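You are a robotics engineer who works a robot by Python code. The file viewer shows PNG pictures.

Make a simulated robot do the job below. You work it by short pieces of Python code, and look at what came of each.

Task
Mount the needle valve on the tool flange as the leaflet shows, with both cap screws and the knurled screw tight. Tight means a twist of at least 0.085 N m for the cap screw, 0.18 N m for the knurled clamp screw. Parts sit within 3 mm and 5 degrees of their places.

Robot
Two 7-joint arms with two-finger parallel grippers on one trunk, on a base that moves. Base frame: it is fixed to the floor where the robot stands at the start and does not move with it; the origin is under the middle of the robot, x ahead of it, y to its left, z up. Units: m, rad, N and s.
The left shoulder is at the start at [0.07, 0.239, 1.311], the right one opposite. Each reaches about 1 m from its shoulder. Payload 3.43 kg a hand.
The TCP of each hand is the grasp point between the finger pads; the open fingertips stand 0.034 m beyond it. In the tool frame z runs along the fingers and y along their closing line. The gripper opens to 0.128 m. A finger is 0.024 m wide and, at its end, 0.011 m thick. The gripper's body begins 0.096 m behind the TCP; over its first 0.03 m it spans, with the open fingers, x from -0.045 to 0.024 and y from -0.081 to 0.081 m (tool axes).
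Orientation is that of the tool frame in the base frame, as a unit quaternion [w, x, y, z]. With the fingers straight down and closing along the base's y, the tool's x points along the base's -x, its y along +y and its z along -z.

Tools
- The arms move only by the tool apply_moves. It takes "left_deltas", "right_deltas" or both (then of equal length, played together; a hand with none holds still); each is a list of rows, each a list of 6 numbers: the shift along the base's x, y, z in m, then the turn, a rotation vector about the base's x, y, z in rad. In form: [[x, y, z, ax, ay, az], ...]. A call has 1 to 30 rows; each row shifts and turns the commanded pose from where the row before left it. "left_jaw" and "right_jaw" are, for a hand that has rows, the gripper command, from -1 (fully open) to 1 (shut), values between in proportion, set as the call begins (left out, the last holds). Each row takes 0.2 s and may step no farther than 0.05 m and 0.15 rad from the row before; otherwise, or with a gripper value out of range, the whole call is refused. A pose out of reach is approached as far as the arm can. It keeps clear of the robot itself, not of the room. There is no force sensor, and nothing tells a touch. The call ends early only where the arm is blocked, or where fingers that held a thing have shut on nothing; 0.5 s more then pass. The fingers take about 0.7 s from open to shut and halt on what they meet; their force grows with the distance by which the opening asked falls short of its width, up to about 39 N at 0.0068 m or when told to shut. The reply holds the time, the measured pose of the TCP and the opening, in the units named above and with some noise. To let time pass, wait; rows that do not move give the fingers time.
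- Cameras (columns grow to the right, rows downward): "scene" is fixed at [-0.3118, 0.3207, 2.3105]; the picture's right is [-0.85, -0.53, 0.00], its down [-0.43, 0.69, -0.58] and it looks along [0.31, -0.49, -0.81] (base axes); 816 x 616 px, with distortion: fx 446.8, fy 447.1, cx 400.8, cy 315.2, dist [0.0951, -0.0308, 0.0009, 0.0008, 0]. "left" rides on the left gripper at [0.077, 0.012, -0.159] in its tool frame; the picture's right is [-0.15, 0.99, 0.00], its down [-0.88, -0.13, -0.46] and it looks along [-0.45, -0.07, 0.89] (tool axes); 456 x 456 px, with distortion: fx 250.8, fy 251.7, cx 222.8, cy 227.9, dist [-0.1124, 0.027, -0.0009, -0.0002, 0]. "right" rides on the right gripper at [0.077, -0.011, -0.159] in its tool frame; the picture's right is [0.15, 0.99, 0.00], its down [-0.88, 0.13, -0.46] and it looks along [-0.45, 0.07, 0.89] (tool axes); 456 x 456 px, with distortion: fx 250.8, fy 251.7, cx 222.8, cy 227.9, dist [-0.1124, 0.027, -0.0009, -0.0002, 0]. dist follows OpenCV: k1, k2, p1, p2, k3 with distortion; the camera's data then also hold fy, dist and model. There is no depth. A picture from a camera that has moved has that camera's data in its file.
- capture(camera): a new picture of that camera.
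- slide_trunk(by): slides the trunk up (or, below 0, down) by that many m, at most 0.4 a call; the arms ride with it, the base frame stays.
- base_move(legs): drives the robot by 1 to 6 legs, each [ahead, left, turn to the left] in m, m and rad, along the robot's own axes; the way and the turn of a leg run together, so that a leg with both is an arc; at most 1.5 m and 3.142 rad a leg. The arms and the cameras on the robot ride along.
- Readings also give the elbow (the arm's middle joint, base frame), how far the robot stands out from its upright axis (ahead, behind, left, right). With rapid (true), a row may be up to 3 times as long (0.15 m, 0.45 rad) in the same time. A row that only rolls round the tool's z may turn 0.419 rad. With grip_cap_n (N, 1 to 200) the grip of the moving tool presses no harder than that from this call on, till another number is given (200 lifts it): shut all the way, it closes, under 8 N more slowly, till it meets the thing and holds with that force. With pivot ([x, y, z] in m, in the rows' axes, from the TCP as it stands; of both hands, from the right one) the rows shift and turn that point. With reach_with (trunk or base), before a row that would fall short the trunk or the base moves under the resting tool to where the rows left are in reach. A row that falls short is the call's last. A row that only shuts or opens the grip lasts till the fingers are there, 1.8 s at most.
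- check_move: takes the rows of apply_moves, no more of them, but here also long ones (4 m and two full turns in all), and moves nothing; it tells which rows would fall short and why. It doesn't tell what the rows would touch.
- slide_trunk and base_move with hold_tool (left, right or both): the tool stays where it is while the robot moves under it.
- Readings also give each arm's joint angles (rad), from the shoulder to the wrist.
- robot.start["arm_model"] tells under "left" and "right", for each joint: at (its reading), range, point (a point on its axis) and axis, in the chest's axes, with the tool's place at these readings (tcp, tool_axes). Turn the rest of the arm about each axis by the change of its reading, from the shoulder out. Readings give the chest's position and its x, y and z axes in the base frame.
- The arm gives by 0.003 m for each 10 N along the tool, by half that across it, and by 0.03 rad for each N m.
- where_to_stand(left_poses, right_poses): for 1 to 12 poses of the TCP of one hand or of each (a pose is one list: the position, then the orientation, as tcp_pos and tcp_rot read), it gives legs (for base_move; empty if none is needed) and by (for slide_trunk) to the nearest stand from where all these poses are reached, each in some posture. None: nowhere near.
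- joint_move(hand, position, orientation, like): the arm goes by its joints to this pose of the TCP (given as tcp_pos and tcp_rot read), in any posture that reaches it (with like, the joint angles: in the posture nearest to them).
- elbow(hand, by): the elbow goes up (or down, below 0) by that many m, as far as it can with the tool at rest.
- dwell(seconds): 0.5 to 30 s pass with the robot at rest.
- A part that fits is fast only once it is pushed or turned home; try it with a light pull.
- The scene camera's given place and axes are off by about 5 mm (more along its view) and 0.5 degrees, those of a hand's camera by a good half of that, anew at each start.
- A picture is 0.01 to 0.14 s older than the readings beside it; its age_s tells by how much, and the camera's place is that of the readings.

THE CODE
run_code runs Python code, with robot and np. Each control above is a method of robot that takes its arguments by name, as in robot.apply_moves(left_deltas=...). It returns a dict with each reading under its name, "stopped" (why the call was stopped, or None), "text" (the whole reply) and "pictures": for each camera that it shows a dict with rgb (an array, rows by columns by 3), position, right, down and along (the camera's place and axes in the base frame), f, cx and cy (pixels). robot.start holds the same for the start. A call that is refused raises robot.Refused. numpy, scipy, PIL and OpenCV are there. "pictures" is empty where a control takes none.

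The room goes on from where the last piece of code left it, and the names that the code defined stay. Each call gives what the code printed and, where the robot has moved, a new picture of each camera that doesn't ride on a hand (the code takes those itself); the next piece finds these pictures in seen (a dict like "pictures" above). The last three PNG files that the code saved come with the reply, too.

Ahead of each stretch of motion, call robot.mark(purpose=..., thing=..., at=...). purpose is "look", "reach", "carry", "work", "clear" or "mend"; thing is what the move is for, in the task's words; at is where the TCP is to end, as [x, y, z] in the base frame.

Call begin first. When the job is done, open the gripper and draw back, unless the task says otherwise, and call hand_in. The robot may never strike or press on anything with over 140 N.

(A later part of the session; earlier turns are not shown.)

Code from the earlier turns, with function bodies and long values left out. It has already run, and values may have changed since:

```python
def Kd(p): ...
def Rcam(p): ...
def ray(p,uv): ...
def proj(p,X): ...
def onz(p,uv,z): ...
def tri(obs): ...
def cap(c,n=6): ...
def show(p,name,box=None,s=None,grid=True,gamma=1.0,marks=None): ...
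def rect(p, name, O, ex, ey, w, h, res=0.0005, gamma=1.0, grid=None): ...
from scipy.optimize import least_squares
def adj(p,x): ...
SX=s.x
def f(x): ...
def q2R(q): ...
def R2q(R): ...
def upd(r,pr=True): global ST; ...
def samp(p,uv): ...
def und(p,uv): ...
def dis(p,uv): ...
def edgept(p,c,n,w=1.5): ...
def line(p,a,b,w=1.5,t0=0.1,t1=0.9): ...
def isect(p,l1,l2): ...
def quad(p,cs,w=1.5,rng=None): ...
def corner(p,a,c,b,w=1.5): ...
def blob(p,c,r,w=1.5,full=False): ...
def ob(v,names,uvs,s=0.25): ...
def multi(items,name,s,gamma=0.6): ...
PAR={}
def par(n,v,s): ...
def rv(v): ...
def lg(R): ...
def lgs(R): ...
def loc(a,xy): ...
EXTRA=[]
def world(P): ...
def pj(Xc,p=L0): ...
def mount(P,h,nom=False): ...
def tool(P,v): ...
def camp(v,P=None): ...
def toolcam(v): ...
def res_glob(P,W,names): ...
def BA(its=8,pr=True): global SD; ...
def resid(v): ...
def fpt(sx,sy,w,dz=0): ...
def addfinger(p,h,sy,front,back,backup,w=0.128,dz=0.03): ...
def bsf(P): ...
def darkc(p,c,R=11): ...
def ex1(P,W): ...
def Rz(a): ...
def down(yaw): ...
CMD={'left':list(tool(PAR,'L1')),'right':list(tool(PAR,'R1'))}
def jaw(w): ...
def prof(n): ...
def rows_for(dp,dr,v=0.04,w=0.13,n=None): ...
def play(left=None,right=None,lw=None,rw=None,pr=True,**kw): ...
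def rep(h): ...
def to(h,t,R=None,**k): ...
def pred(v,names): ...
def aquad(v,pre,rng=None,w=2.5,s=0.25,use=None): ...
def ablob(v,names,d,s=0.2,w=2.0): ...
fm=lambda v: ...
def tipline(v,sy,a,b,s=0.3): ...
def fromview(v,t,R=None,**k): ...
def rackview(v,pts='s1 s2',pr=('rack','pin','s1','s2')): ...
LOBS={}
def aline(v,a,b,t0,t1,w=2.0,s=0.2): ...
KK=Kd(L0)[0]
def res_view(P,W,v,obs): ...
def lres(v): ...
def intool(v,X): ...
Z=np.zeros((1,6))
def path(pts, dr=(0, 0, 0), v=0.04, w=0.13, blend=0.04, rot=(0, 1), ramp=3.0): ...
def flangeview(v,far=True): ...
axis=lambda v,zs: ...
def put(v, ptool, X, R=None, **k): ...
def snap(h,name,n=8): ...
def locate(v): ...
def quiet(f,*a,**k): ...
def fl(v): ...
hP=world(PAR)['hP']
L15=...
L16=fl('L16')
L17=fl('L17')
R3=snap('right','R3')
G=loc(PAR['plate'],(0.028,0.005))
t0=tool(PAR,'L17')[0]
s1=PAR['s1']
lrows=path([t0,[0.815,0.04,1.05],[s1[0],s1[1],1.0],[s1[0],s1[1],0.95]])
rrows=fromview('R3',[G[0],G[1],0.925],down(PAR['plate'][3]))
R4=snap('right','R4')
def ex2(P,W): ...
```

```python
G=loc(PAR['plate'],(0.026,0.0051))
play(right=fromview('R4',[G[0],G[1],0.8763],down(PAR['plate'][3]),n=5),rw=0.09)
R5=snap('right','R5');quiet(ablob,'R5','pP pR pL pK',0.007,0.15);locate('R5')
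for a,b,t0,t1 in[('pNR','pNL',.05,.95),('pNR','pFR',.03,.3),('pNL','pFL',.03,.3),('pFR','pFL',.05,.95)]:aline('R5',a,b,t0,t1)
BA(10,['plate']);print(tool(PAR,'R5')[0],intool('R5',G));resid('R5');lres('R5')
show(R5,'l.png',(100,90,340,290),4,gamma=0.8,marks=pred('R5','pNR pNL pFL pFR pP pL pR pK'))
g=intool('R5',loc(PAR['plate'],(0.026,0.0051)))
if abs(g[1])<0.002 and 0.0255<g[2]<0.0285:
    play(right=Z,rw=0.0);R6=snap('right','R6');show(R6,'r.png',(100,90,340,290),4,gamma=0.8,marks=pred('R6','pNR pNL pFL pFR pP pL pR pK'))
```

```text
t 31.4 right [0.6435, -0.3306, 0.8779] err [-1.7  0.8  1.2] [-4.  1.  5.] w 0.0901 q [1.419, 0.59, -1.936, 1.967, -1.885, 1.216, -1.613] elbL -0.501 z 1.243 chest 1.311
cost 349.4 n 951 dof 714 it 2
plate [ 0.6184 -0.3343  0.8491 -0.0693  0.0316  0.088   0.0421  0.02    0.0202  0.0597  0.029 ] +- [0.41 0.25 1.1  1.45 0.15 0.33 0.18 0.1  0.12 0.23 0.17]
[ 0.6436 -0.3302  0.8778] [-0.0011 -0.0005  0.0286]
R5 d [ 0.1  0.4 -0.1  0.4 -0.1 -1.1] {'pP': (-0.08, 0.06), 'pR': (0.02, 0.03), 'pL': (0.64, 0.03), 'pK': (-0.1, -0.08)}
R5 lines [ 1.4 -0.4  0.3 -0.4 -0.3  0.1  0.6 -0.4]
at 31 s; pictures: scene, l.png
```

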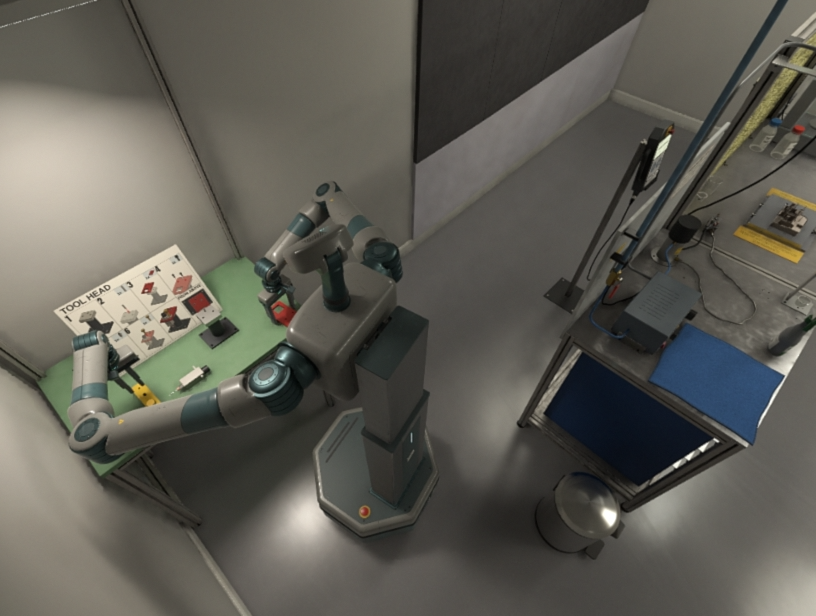

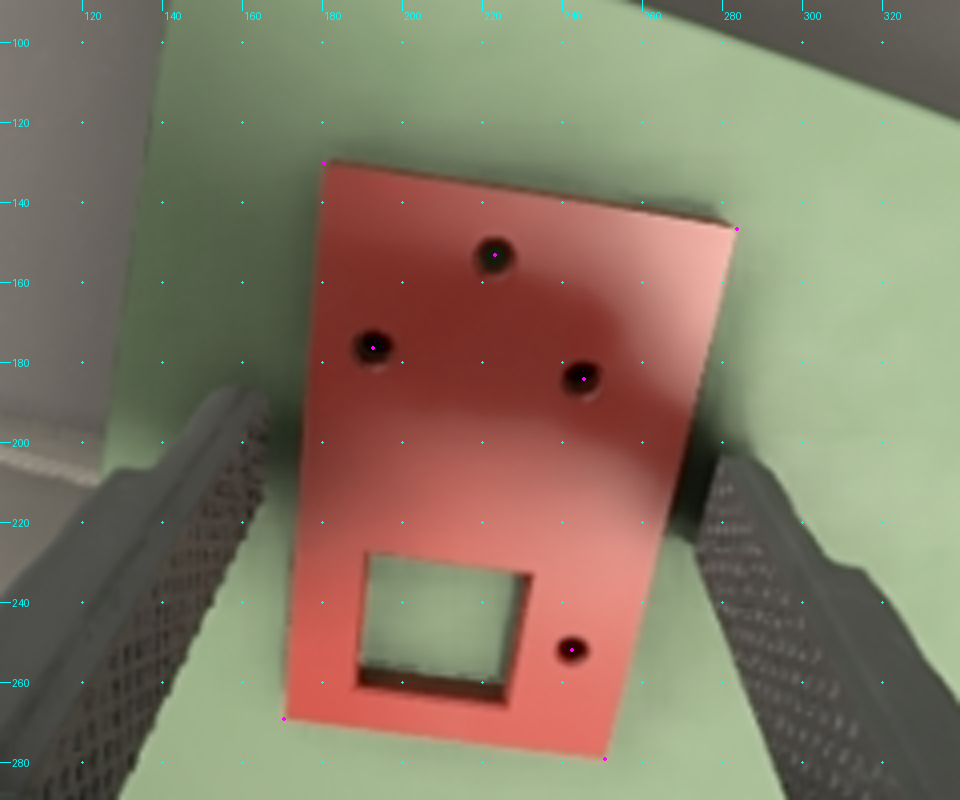

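```python
play(right=np.array([[0.001,-0.0005,-0.0017,0,0,0],[0,0,0,0,0,0],[0,0,0,0,0,0]]),rw=0.0)
R6=snap('right','R6');show(R6,'r.png',(100,90,340,290),4,gamma=0.8,marks=pred('R6','pNR pNL pFL pFR pP pL pR pK'))
FY=PAR['flange'][3];print(FY)
Gf=loc(PAR['flange'],(-0.026,-0.0051));print(Gf)
t0=CMD['right'][0];dy=(FY-np.pi)-PAR['plate'][3]
rows=path([t0,t0+[0,0,0.15],[Gf[0],Gf[1],1.075],[Gf[0],Gf[1],1.04]],dr=(0,0,dy),rot=(0.04,0.95),w=0.148,blend=0.07);print(len(rows))
print(robot.check_move(right_deltas=rows.tolist())['text'])
```

```text
t 32.1 right [0.6433, -0.3293, 0.8766] err [-2.9  2.6  1.6] [-4.  1.  1.] w 0.0737 q [1.417, 0.59, -1.936, 1.962, -1.883, 1.216, -1.618] elbL -0.501 z 1.243 chest 1.311
-0.20944459763426773
[ 0.7696 -0.1325  0.9645]
27
every row is in reach
at 32 s; pictures: scene, r.png
```

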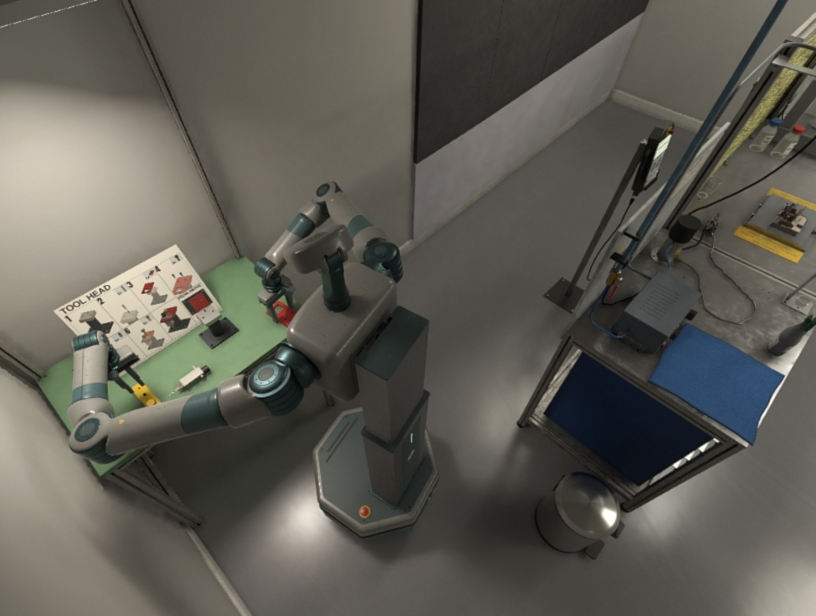

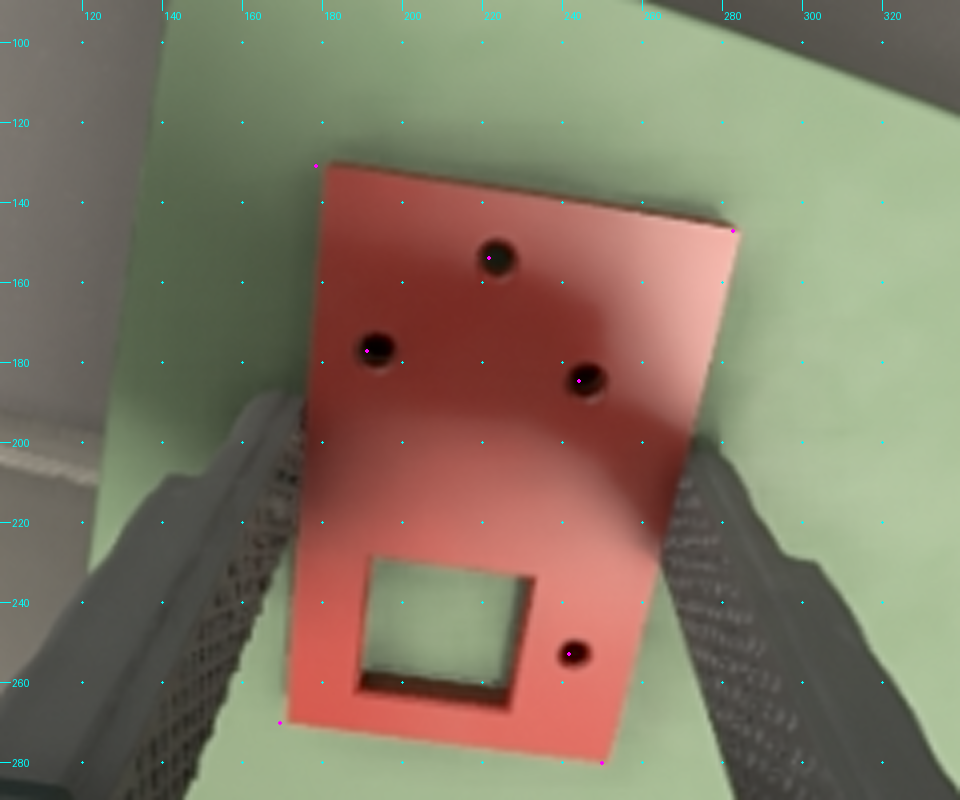

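```python
robot.mark(purpose='carry',thing='adapter plate',at=[Gf[0],Gf[1],1.0])
play(right=rows)
R7=snap('right','R7');show(R7,'r.png',(60,40,400,310),4,gamma=0.8,marks=pred('R7','fNR fNL fFL fFR hL hR hP bNL bNR bFL bFR vNR vFR vNL vFL'))
L19=snap('left','L19');show(L19,'l.png',(0,0,456,330),3);show(R7,'s.png',(0,0,456,330),3)
```

```text
t 38.0 right [0.7689, -0.1318, 1.0413] err [-0.7  0.7  1.3] [2. 2. 0.] w 0.0738 q [1.593, 0.124, -1.691, 1.398, -1.527, 1.454, 1.482] elbL -0.302 z 1.318 chest 1.310
at 38 s; pictures: scene, r.png, l.png, s.png
```

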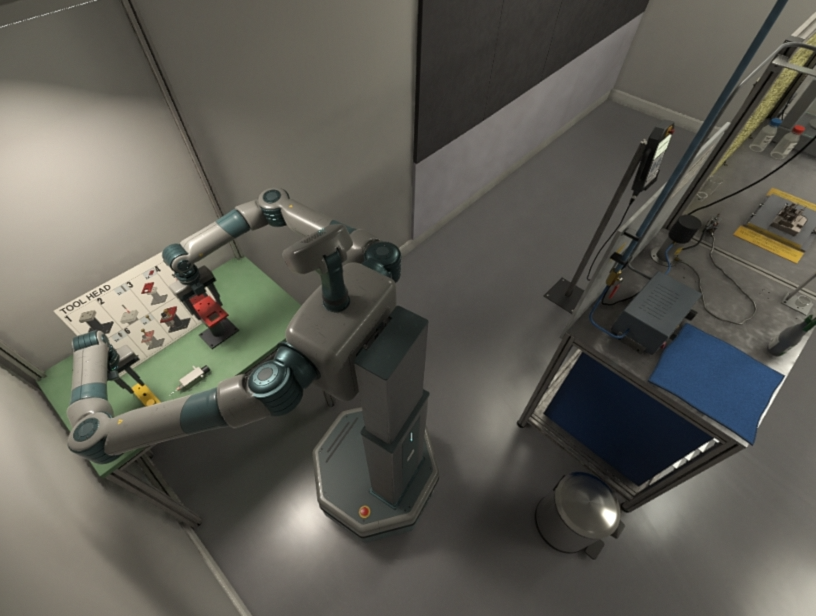

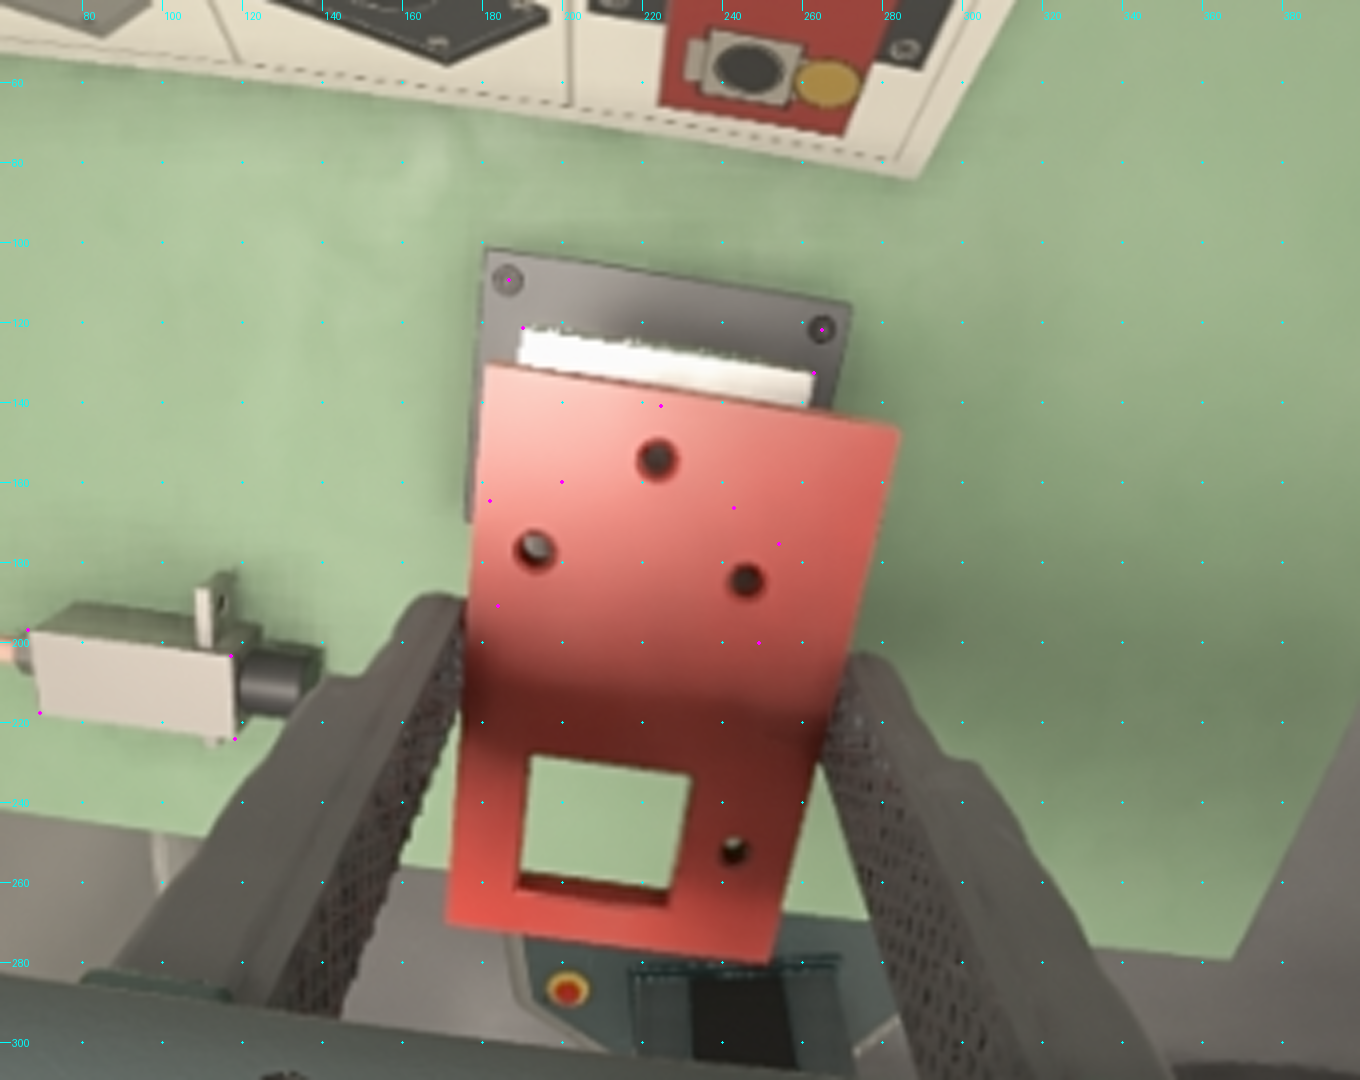

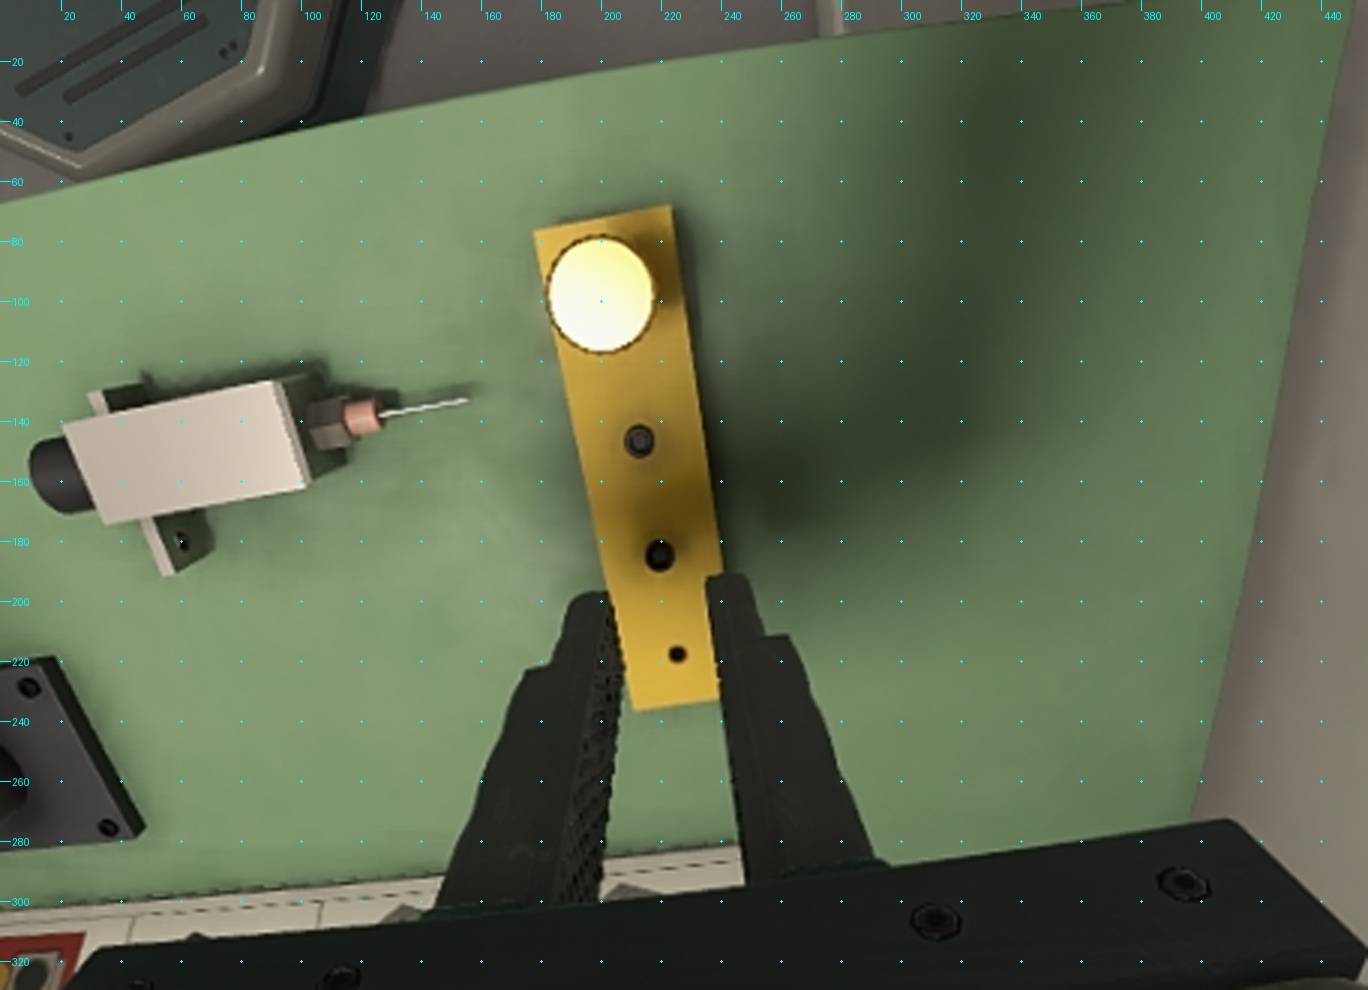

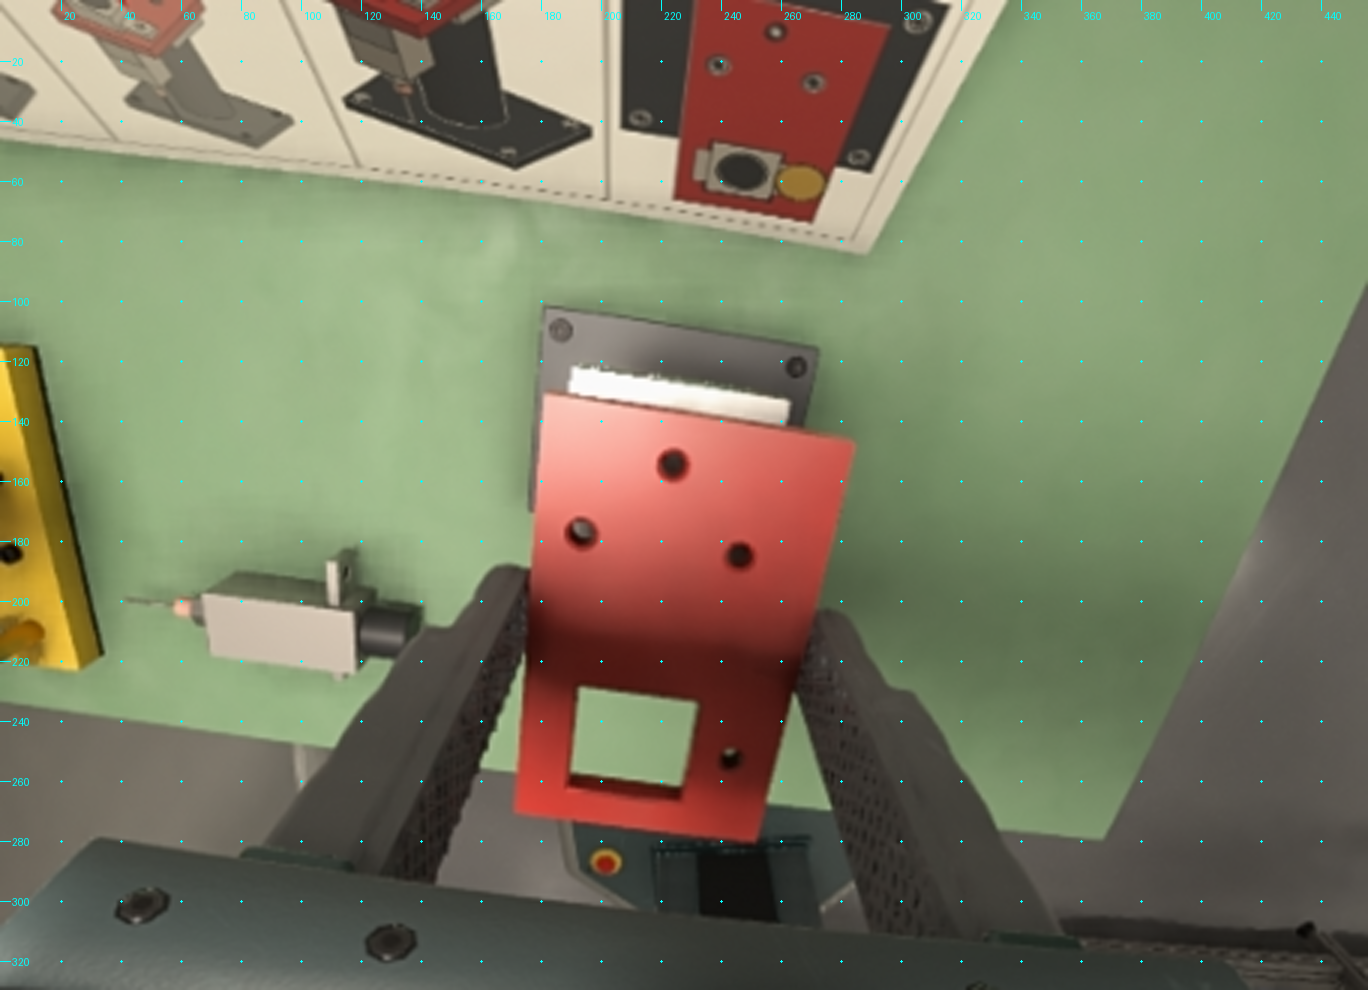

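```python
par('base',[0.045,0.06,0.849],1)
def ex3(P,W):
    a=P['flange'];b=P['base']
    for n,(i,j) in dict(NR=(-1,-1),NL=(-1,1),FL=(1,1),FR=(1,-1)).items():W['g'+n]=loc(a,(i*b[0],j*b[1],b[2]-a[2]))
EXTRA.append(ex3)
for v in('L6','L8','L16','L17'):
    aline(v,'gNR','gNL',.05,.95,s=0.3);aline(v,'gNL','gFL',.05,.95,s=0.3);aline(v,'gNR','gFR',.03,.3,s=0.3)
aline('L1','gNR','gNL',.1,.95,s=0.3);aline('L1','gFR','gFL',.45,.95,s=0.3)
ablob('R7','bFL bFR',0.009,0.25);aquad('R7','v',[(0.3,0.9),(.1,.9),(.1,.7),(.1,.9)],w=1.5,s=0.35)
aline('R7','gFR','gFL',.05,.95,s=0.3);aline('R7','gFL','gNL',.03,.35,s=0.3);aline('R7','gFR','gNR',.03,.3,s=0.3)
aline('R7','fFR','fFL',.03,.97,s=0.4);aline('R7','fFR','fNR',.02,.09,s=0.3);aline('R7','fFL','fNL',.02,.09,s=0.3)
BA(10,['mright','mleft','flange','base','bolts','valve']);resid('R7');lres('R7')
PL=dict(pNR=(-.0318,-.032),pNL=(-.0318,.0421),pFL=(.088,.0421),pFR=(.088,-.032),pP=(-.02,0),pL=(0,.02),pR=(0,-.02),pK=(.0598,.029))
def fitplate(p,x0,edges,holes='pP pL pR pK',planar=False,fixz=None):
    # pose (t, rotvec) of the plate's top face, in the frame of camera dict p
    def pt(x,xy):return x[:3]+rv(x[3:])@np.r_[xy,0]
    x=np.array(x0,float)
    for it in range(2):
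        Ls=[]
        for a,b,t0,t1 in edges:
            A=np.array(PL[a])+t0*(np.array(PL[b])-PL[a]);B=np.array(PL[a])+t1*(np.array(PL[b])-PL[a]);Ls.append((A,B,line(p,*proj(p,[pt(x,A),pt(x,B)]),2.5 if it==0 else 1.2,0,1)))
        Hs=[(PL[n],blob(p,proj(p,pt(x,PL[n]))[0],0.0037*250/((pt(x,PL[n])-p['position'])@p['along']),1.8)) for n in holes.split()]
        def f(x):
            o=[]
            for A,B,l in Ls:
                Xc=(np.array([pt(x,A),pt(x,B)])-p['position'])@Rcam(p);o+=list((Xc/Xc[:,2:])@KK.T@l/0.2)
            for xy,uv in Hs:o+=list((proj(p,pt(x,xy))[0]-uv)/0.3)
            if planar:o+=list((rv(x[3:])[:2,2]-rv(np.array(x0)[3:])[:2,2])/planar)
            if fixz:o+=[(x[2]-x0[2])/fixz]
            return np.array(o)
        s=least_squares(f,x,x_scale=1e-3,loss='soft_l1');x=s.x
    return x,s.fun
t,R=tool(PAR,'R5');x0=np.r_[R.T@(PAR['plate'][:3]-t),lg(R.T@Rz(PAR['plate'][3]))]
ED=[('pNR','pNL',.05,.95),('pNR','pFR',.03,.3),('pNL','pFL',.03,.3),('pFR','pFL',.05,.95),('pNR','pFR',.7,.97),('pNL','pFL',.65,.97)]
for v in('R6','R7'):
    x,fu=fitplate(toolcam(v),x0,ED);print(v,x[:3],rv(x[3:]).round(4).tolist(),np.round(fu,1))
XP=x
def platerel(v):
    t,R=tool(PAR,v);a=PAR['flange'];Rf=Rz(a[3]);Rp=R@rv(XP[3:]);o=t+R@XP[:3]
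    ph=Rf.T@(o+Rp@[-.02,0,-0.008]-world(PAR)['hP']);e=lg(Rf.T@Rp@Rz(np.pi))
    print(v,'tcp',t,'pin hole (underside) rel. pin foot mm',np.round(ph*1000,2),'rot mrad',np.round(e*1000,1));return Rf@ph,Rf@e
platerel('R7')
```

```text
R7 bFL [186.49 109.62] off [-0.15  0.05] dia 10.0 10.3 36
R7 bFR [265.02 121.91] off [-0.07 -0.05] dia 9.0 9.4 36
cost 457.7 n 1042 dof 784 it 4
mright [ 0.0019  0.0001  0.0045 -0.0016 -0.0005 -0.0017] +- [0.34 0.27 0.7  0.89 1.05 0.99]
mleft [-0.0007 -0.0001  0.0035 -0.0068  0.0028 -0.0018] +- [0.32 0.22 0.69 0.75 1.1  0.83]
flange [ 0.7961 -0.1329  0.9646 -0.209   0.0319  0.0321  0.0322  0.02    0.02    0.0001] +- [0.23 0.15 0.72 0.88 0.08 0.13 0.06 0.06 0.19 0.2 ]
base [0.0454 0.061  0.8447] +- [0.17 0.4  2.15]
bolts [-0.0001 -0.      0.8502  0.036   0.051 ] +- [0.15 0.1  0.78 0.12 0.09]
valve [ 0.7206  0.0596  0.8722 -0.2061  0.0166  0.0372] +- [0.27 0.22 0.74 1.73 0.04 0.13]
R7 d [-0.   0.1 -0.1 -0.1  0.  -0.6] {'bFL': (0.17, 0.02), 'bFR': (0.12, 0.04), 'vNR': (0.24, 0.22), 'vNL': (-0.37, -0.16), 'vFL': (0.26, -0.09), 'vFR': (-0.25, 0.12)}
R7 lines [-1.5  3.2 -3.  -2.8 -0.4  0.7  0.2  0.6 -0.1 -1.  -0.2  1.6]
R6 [ 0.0247 -0.0051  0.0277] [[-1.0, -0.0003, -0.0015], [-0.0003, 1.0, -0.0097], [0.0015, -0.0097, -1.0]] [-1.4 -0.3  0.6 -0.1  0.1  0.2 -0.1 -0.1  0.4 -0.4 -0.3  0.6  0.   1.5 -0.5  1.4 -1.4  0.6  0.5 -0.2]
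R7 [ 0.0253 -0.0051  0.0274] [[-1.0, -0.0011, 0.0079], [-0.0011, 1.0, -0.0045], [-0.0079, -0.0045, -1.0]] [-2.6 -4.3  0.6 -1.3 -0.4 -0.2  0.3  0.7 -2.7 -0.5  2.9  0.5  0.9 -3.9  0.5 -1.  -0.4 -1.2  2.   0.6]
R7 tcp [ 0.7689 -0.1317  1.0412] pin hole (underside) rel. pin foot mm [-1.76  0.51 40.84] rot mrad [-1.  12.3 -3.1]
at 38 s; pictures: none, as the robot has not moved
```

```python
for v in LOBS:
    for k in list(LOBS[v]):
        if k[0][0]=='g':LOBS[v][k]=(LOBS[v][k][0],1.0)
BA(10,['flange'])
XP,fu=fitplate(toolcam('R6'),x0,ED,planar=0.003);print(XP[:3],rv(XP[3:]).round(4).tolist(),np.round(fu,1))
d,e=platerel('R7')
def plate_to(v,h,n=None,tilt=1.0):
    t,R=tool(PAR,v);d,e=platerel(v);e=e*[tilt,tilt,1];ptool=XP[:3]+rv(XP[3:])@[-.02,0,-0.008]
    return put(v,ptool,world(PAR)['hP']+[0,0,h],rv(-e)@R,n=n)
def rview(v):
    p=snap('right',v);quiet(ablob,v,'bFL bFR',0.0095,0.2);locate(v);aline(v,'vFR','vFL',0.3,0.8);aline(v,'vNR','vNL',0.3,0.8);aline(v,'vNR','vFR',0.1,0.9)
    c=locate(v);print(v,'cost %.1f'%c,'err',np.round((tool(PAR,v)[0]-p['cmd'][0])*1000,1));platerel(v);return p
play(right=plate_to('R7',0.0175,n=4))
R8=rview('R8');hP=world(PAR)['hP']
show(R8,'r.png',(165,90,295,200),9,gamma=0.6,marks=np.vstack([pred('R8','fFL fFR hL hR bFL bFR'),proj(camp('R8'),hP+[0,0,0.014])]))
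```

```text
cost 386.4 n 1042 dof 784 it 2
flange [ 0.7961 -0.1329  0.9646 -0.2092  0.0319  0.0321  0.0322  0.02    0.02    0.0001] +- [0.23 0.15 0.72 0.9  0.08 0.13 0.06 0.06 0.19 0.2 ]
[ 0.0247 -0.0051  0.0276] [[-1.0, -0.0005, -0.0021], [-0.0005, 1.0, -0.0064], [0.0021, -0.0064, -1.0]] [-1.3 -0.3  0.5 -0.1 -0.   0.2  0.2 -0.5  0.4 -0.4 -0.4  0.4  0.1  1.6 -0.5  1.4 -1.4  0.8  0.6 -0.3  0.1 -0.3]
R7 tcp [ 0.7689 -0.1317  1.0412] pin hole (underside) rel. pin foot mm [-2.22  0.48 40.77] rot mrad [-2.9  2.2 -2.3]
R7 tcp [ 0.7689 -0.1317  1.0412] pin hole (underside) rel. pin foot mm [-2.22  0.48 40.77] rot mrad [-2.9  2.2 -2.3]
t 39.2 right [0.7717, -0.1318, 1.0181] err [0.1 1.8 1.5] [-2.  5. -2.] w 0.0738 q [1.562, 0.12, -1.709, 1.384, -1.553, 1.428, 1.475] elbL -0.299 z 1.302 chest 1.310
R8 cost 10.2 err [-1.2  1.8  1.8]
R8 tcp [ 0.7704 -0.1318  1.0184] pin hole (underside) rel. pin foot mm [-0.71  0.68 17.99] rot mrad [-4.1  2.6 -1.8]
at 39 s; pictures: scene, r.png
```

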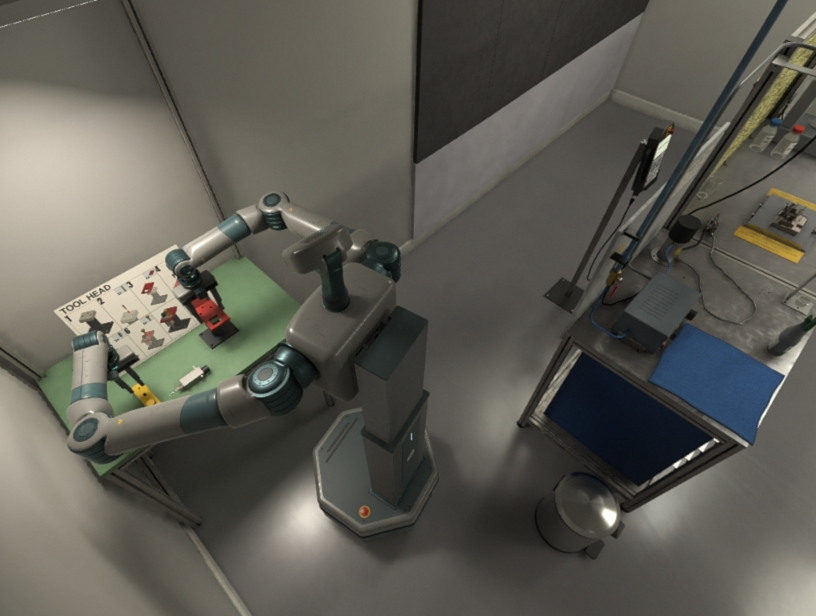

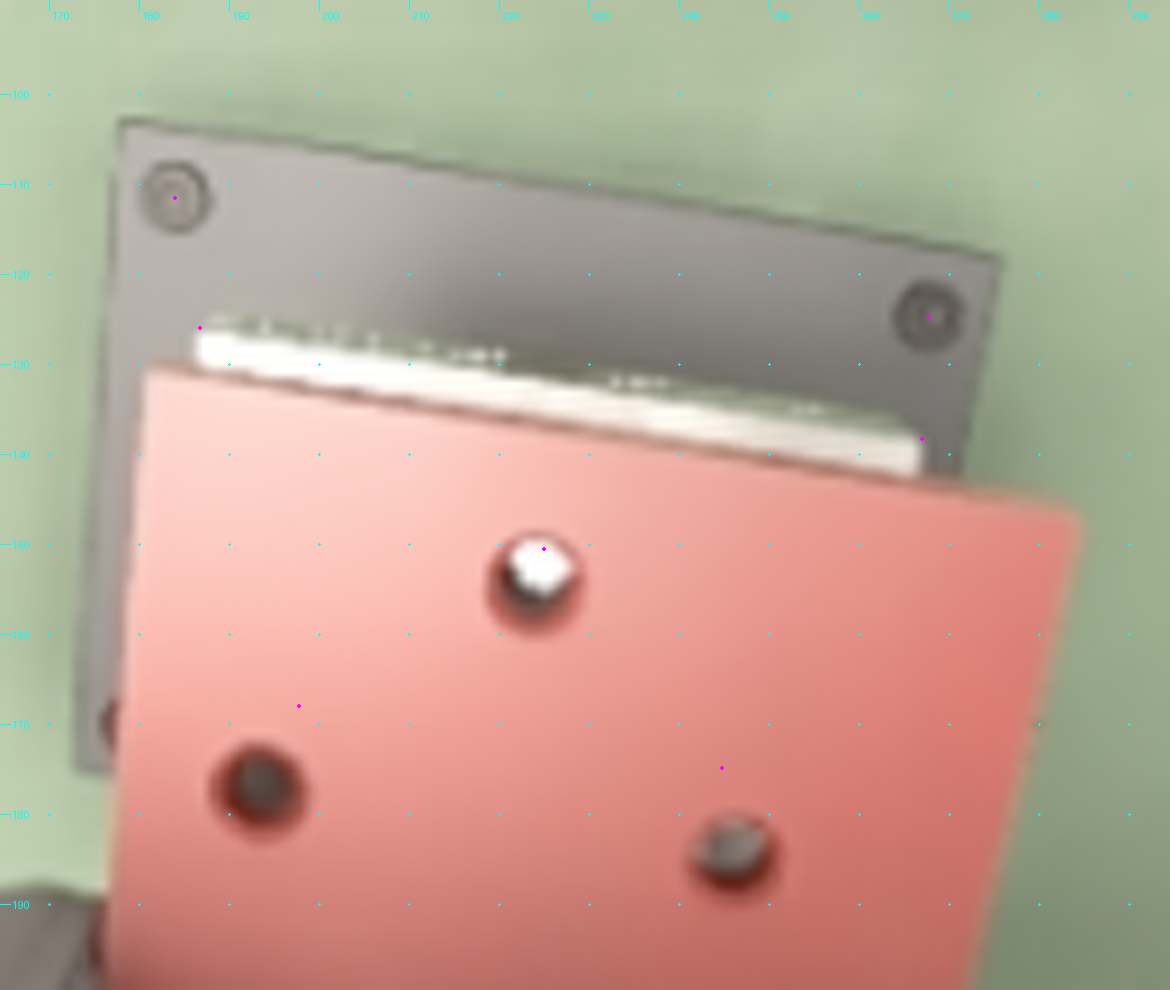

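```python
play(right=np.vstack([plate_to('R8',0.0155,n=1,tilt=0.5),rows_for([0,0,-0.006],[0,0,0],n=3)]))
R9=rview('R9')
show(R9,'r.png',(165,90,295,200),9,gamma=0.6,marks=np.vstack([pred('R9','fFL fFR hL hR bFL bFR'),proj(camp('R9'),hP+[0,0,0.014])]))
```

```text
R8 tcp [ 0.7704 -0.1318  1.0184] pin hole (underside) rel. pin foot mm [-0.71  0.68 17.99] rot mrad [-4.1  2.6 -1.8]
t 41.1 right [0.7707, -0.1333, 1.0092] err [-1.4  1.2  1.1] [ 5. -3. -4.] w 0.0738 q [1.552, 0.129, -1.716, 1.4, -1.571, 1.41, 1.482] elbL -0.303 z 1.297 chest 1.310
R9 cost 9.2 err [-2.   0.7  0.9]
R9 tcp [ 0.7701 -0.1338  1.009 ] pin hole (underside) rel. pin foot mm [-0.34 -1.03  8.93] rot mrad [ 5.  -4.4 -1.3]
at 41 s; pictures: scene, r.png
```

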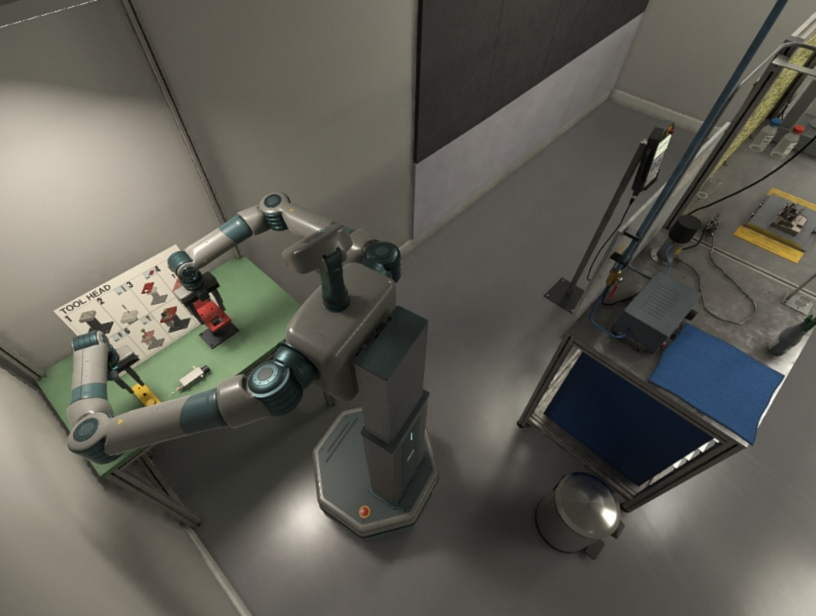

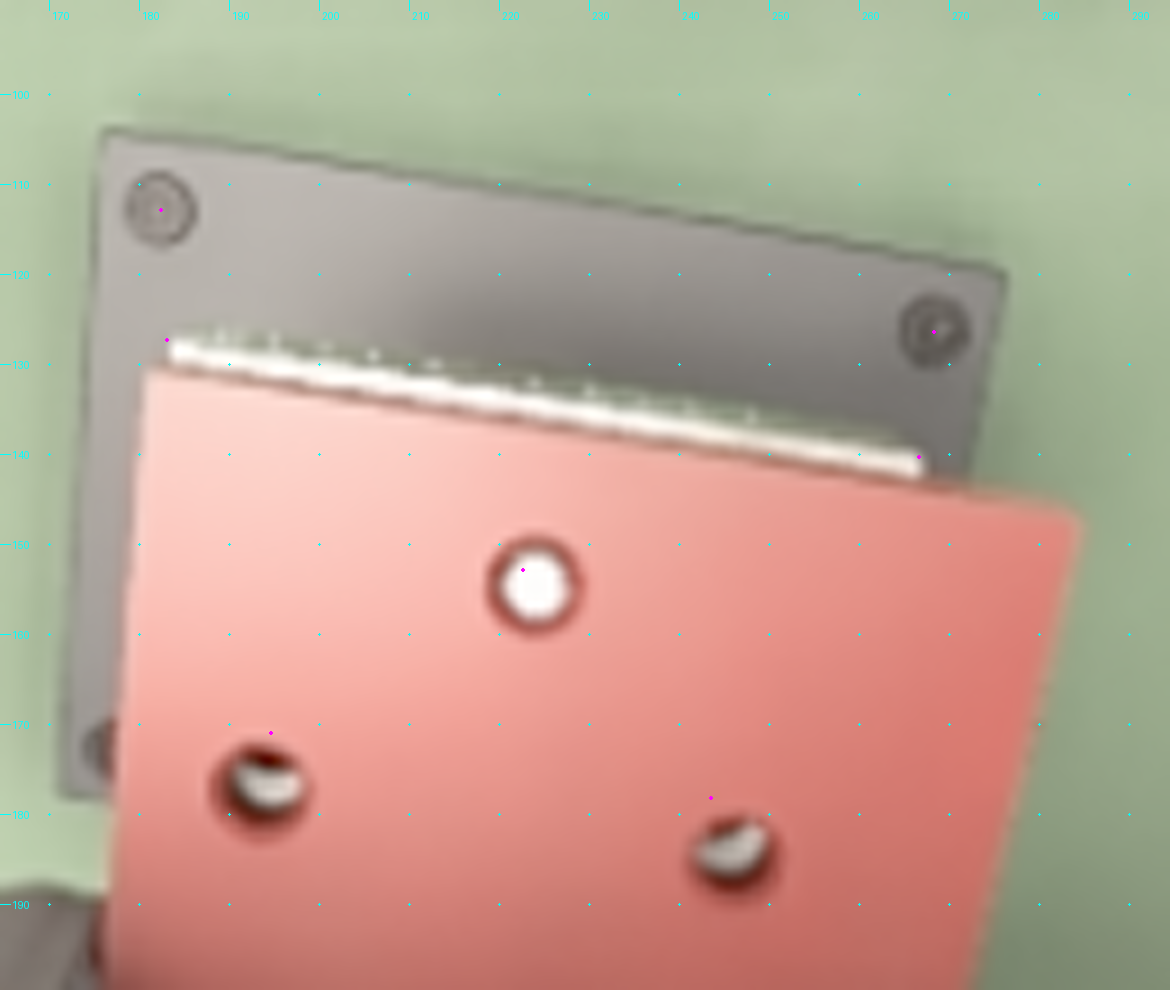

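```python
Rf=Rz(PAR['flange'][3])
play(right=rows_for(Rf@[0.0005,0.0006,-0.0112],Rf@[-0.002,0.002,0.001],n=5))
R10=rview('R10')
show(R10,'r.png',(165,90,295,200),9,gamma=0.6,marks=np.vstack([pred('R10','fFL fFR hL hR bFL bFR'),proj(camp('R10'),hP+[0,0,0.014])]))
```

```text
t 42.2 right [0.7699, -0.1331, 1.0025] err [-2.8  1.   5.6] [ 0. -4. -3.] w 0.0738 q [1.543, 0.124, -1.719, 1.386, -1.576, 1.405, 1.475] elbL -0.303 z 1.295 chest 1.310
R10 cost 11.6 err [-2.1  0.8  6.4]
R10 tcp [ 0.7706 -0.1332  1.0032] pin hole (underside) rel. pin foot mm [-0.02 -0.47  3.19] rot mrad [ 0.7 -4.5 -0.8]
at 42 s; pictures: scene, r.png
```

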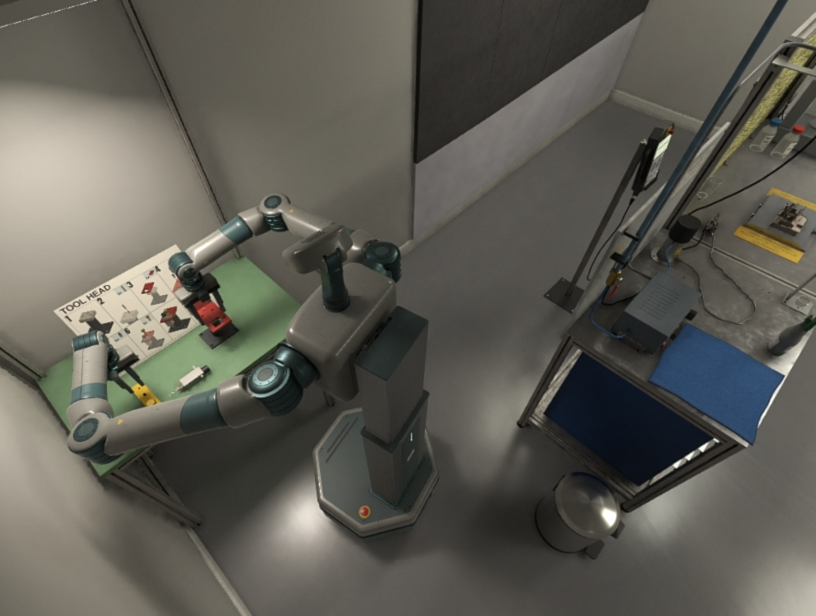

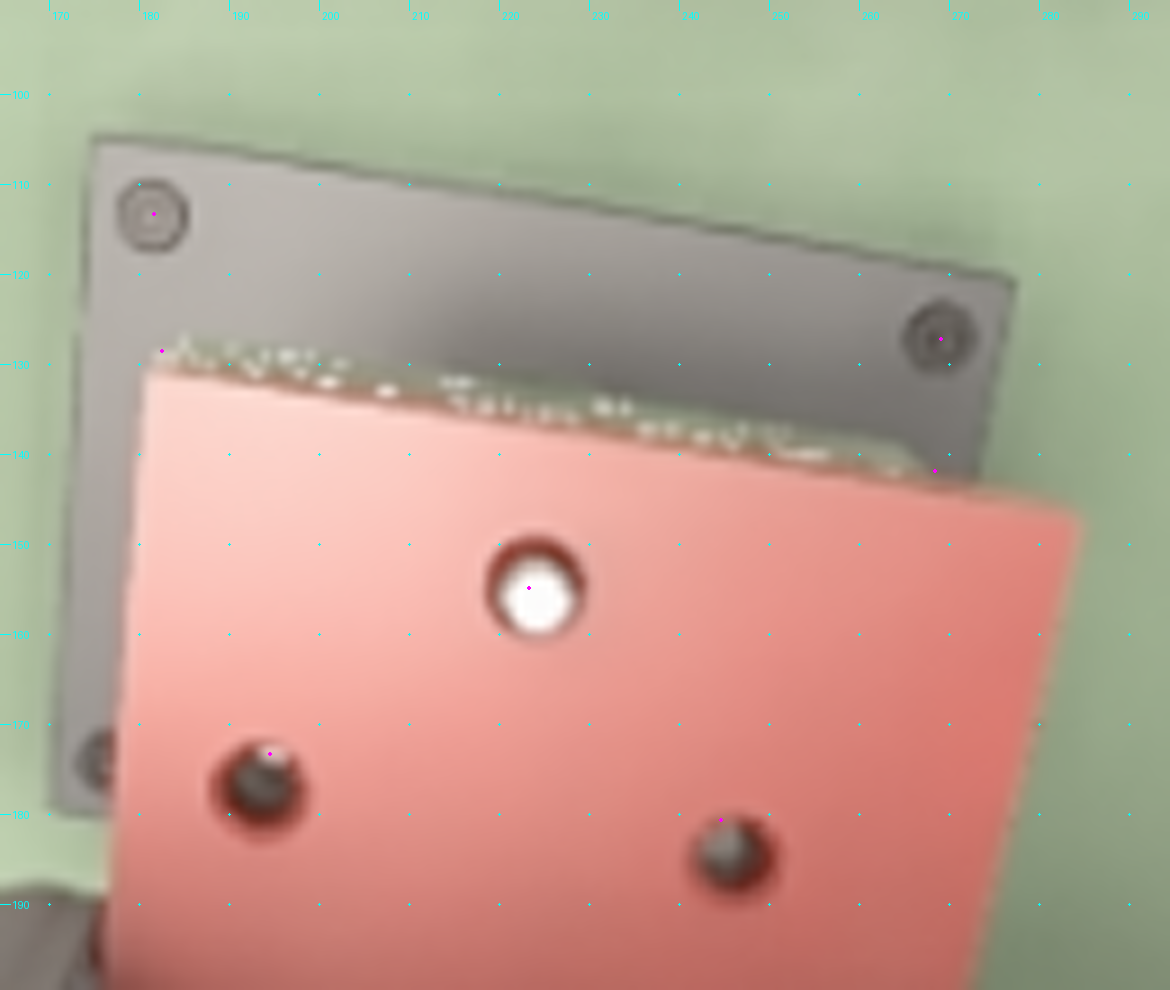

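```python
tc=toolcam('R7');ptp=lambda xyz:XP[:3]+rv(XP[3:])@np.array(xyz)
mk=proj(tc,[ptp([0.0769,y,z]) for y in(-0.01,0,0.01) for z in(0,-0.008,-0.010,-0.012)])
show(R7,'l.png',(180,220,240,275),16,gamma=0.6,marks=mk)
for y in(-0.008,0,0.008):
    zs=np.arange(0.004,-0.016,-0.001);pr=samp(R7,proj(tc,[ptp([0.0769,y,z]) for z in zs]));print(np.c_[zs*1000,pr].T.round(0))
Sx=adj(cap('scene'),SX);show(Sx,'s.png',(185,290,245,350),16)
show(R10,'r.png',(100,90,340,290),4,gamma=0.8)
```

```text
[[  4.   3.   2.   1.   0.  -1.  -2.  -3.  -4.  -5.  -6.  -7.  -8.  -9. -10. -11. -12. -13. -14. -15.]
 [204. 199. 190. 178. 155. 123. 100.  89.  86.  82.  75.  75.  97. 133. 155. 159. 154. 151. 150. 151.]
 [ 70.  69.  67.  65.  54.  36.  24.  22.  24.  25.  27.  39.  78. 130. 166. 178. 178. 176. 176. 176.]
 [ 59.  58.  57.  56.  46.  28.  18.  16.  18.  17.  16.  22.  54.  99. 128. 137. 134. 131. 131. 131.]]
[[  4.   3.   2.   1.   0.  -1.  -2.  -3.  -4.  -5.  -6.  -7.  -8.  -9. -10. -11. -12. -13. -14. -15.]
 [200. 194. 178. 162. 141. 114.  95.  88.  86.  81.  73.  74. 101. 142. 159. 155. 150. 148. 148. 148.]
 [ 74.  73.  66.  60.  51.  35.  25.  24.  26.  25.  25.  38.  82. 140. 170. 175. 174. 174. 173. 173.]
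 [ 63.  62.  56.  51.  43.  28.  18.  17.  19.  17.  14.  22.  58. 108. 132. 132. 130. 129. 128. 128.]]
[[  4.   3.   2.   1.   0.  -1.  -2.  -3.  -4.  -5.  -6.  -7.  -8.  -9. -10. -11. -12. -13. -14. -15.]
 [197. 192. 176. 158. 138. 114.  95.  85.  83.  78.  70.  68.  93. 140. 159. 153. 148. 147. 147. 147.]
 [ 73.  73.  66.  59.  51.  38.  28.  24.  26.  25.  24.  35.  76. 139. 171. 172. 171. 171. 171. 171.]
 [ 61.  62.  56.  50.  43.  31.  21.  17.  19.  17.  13.  18.  52. 108. 134. 131. 128. 127. 127. 127.]]
at 42 s; pictures: l.png, s.png, r.png
```

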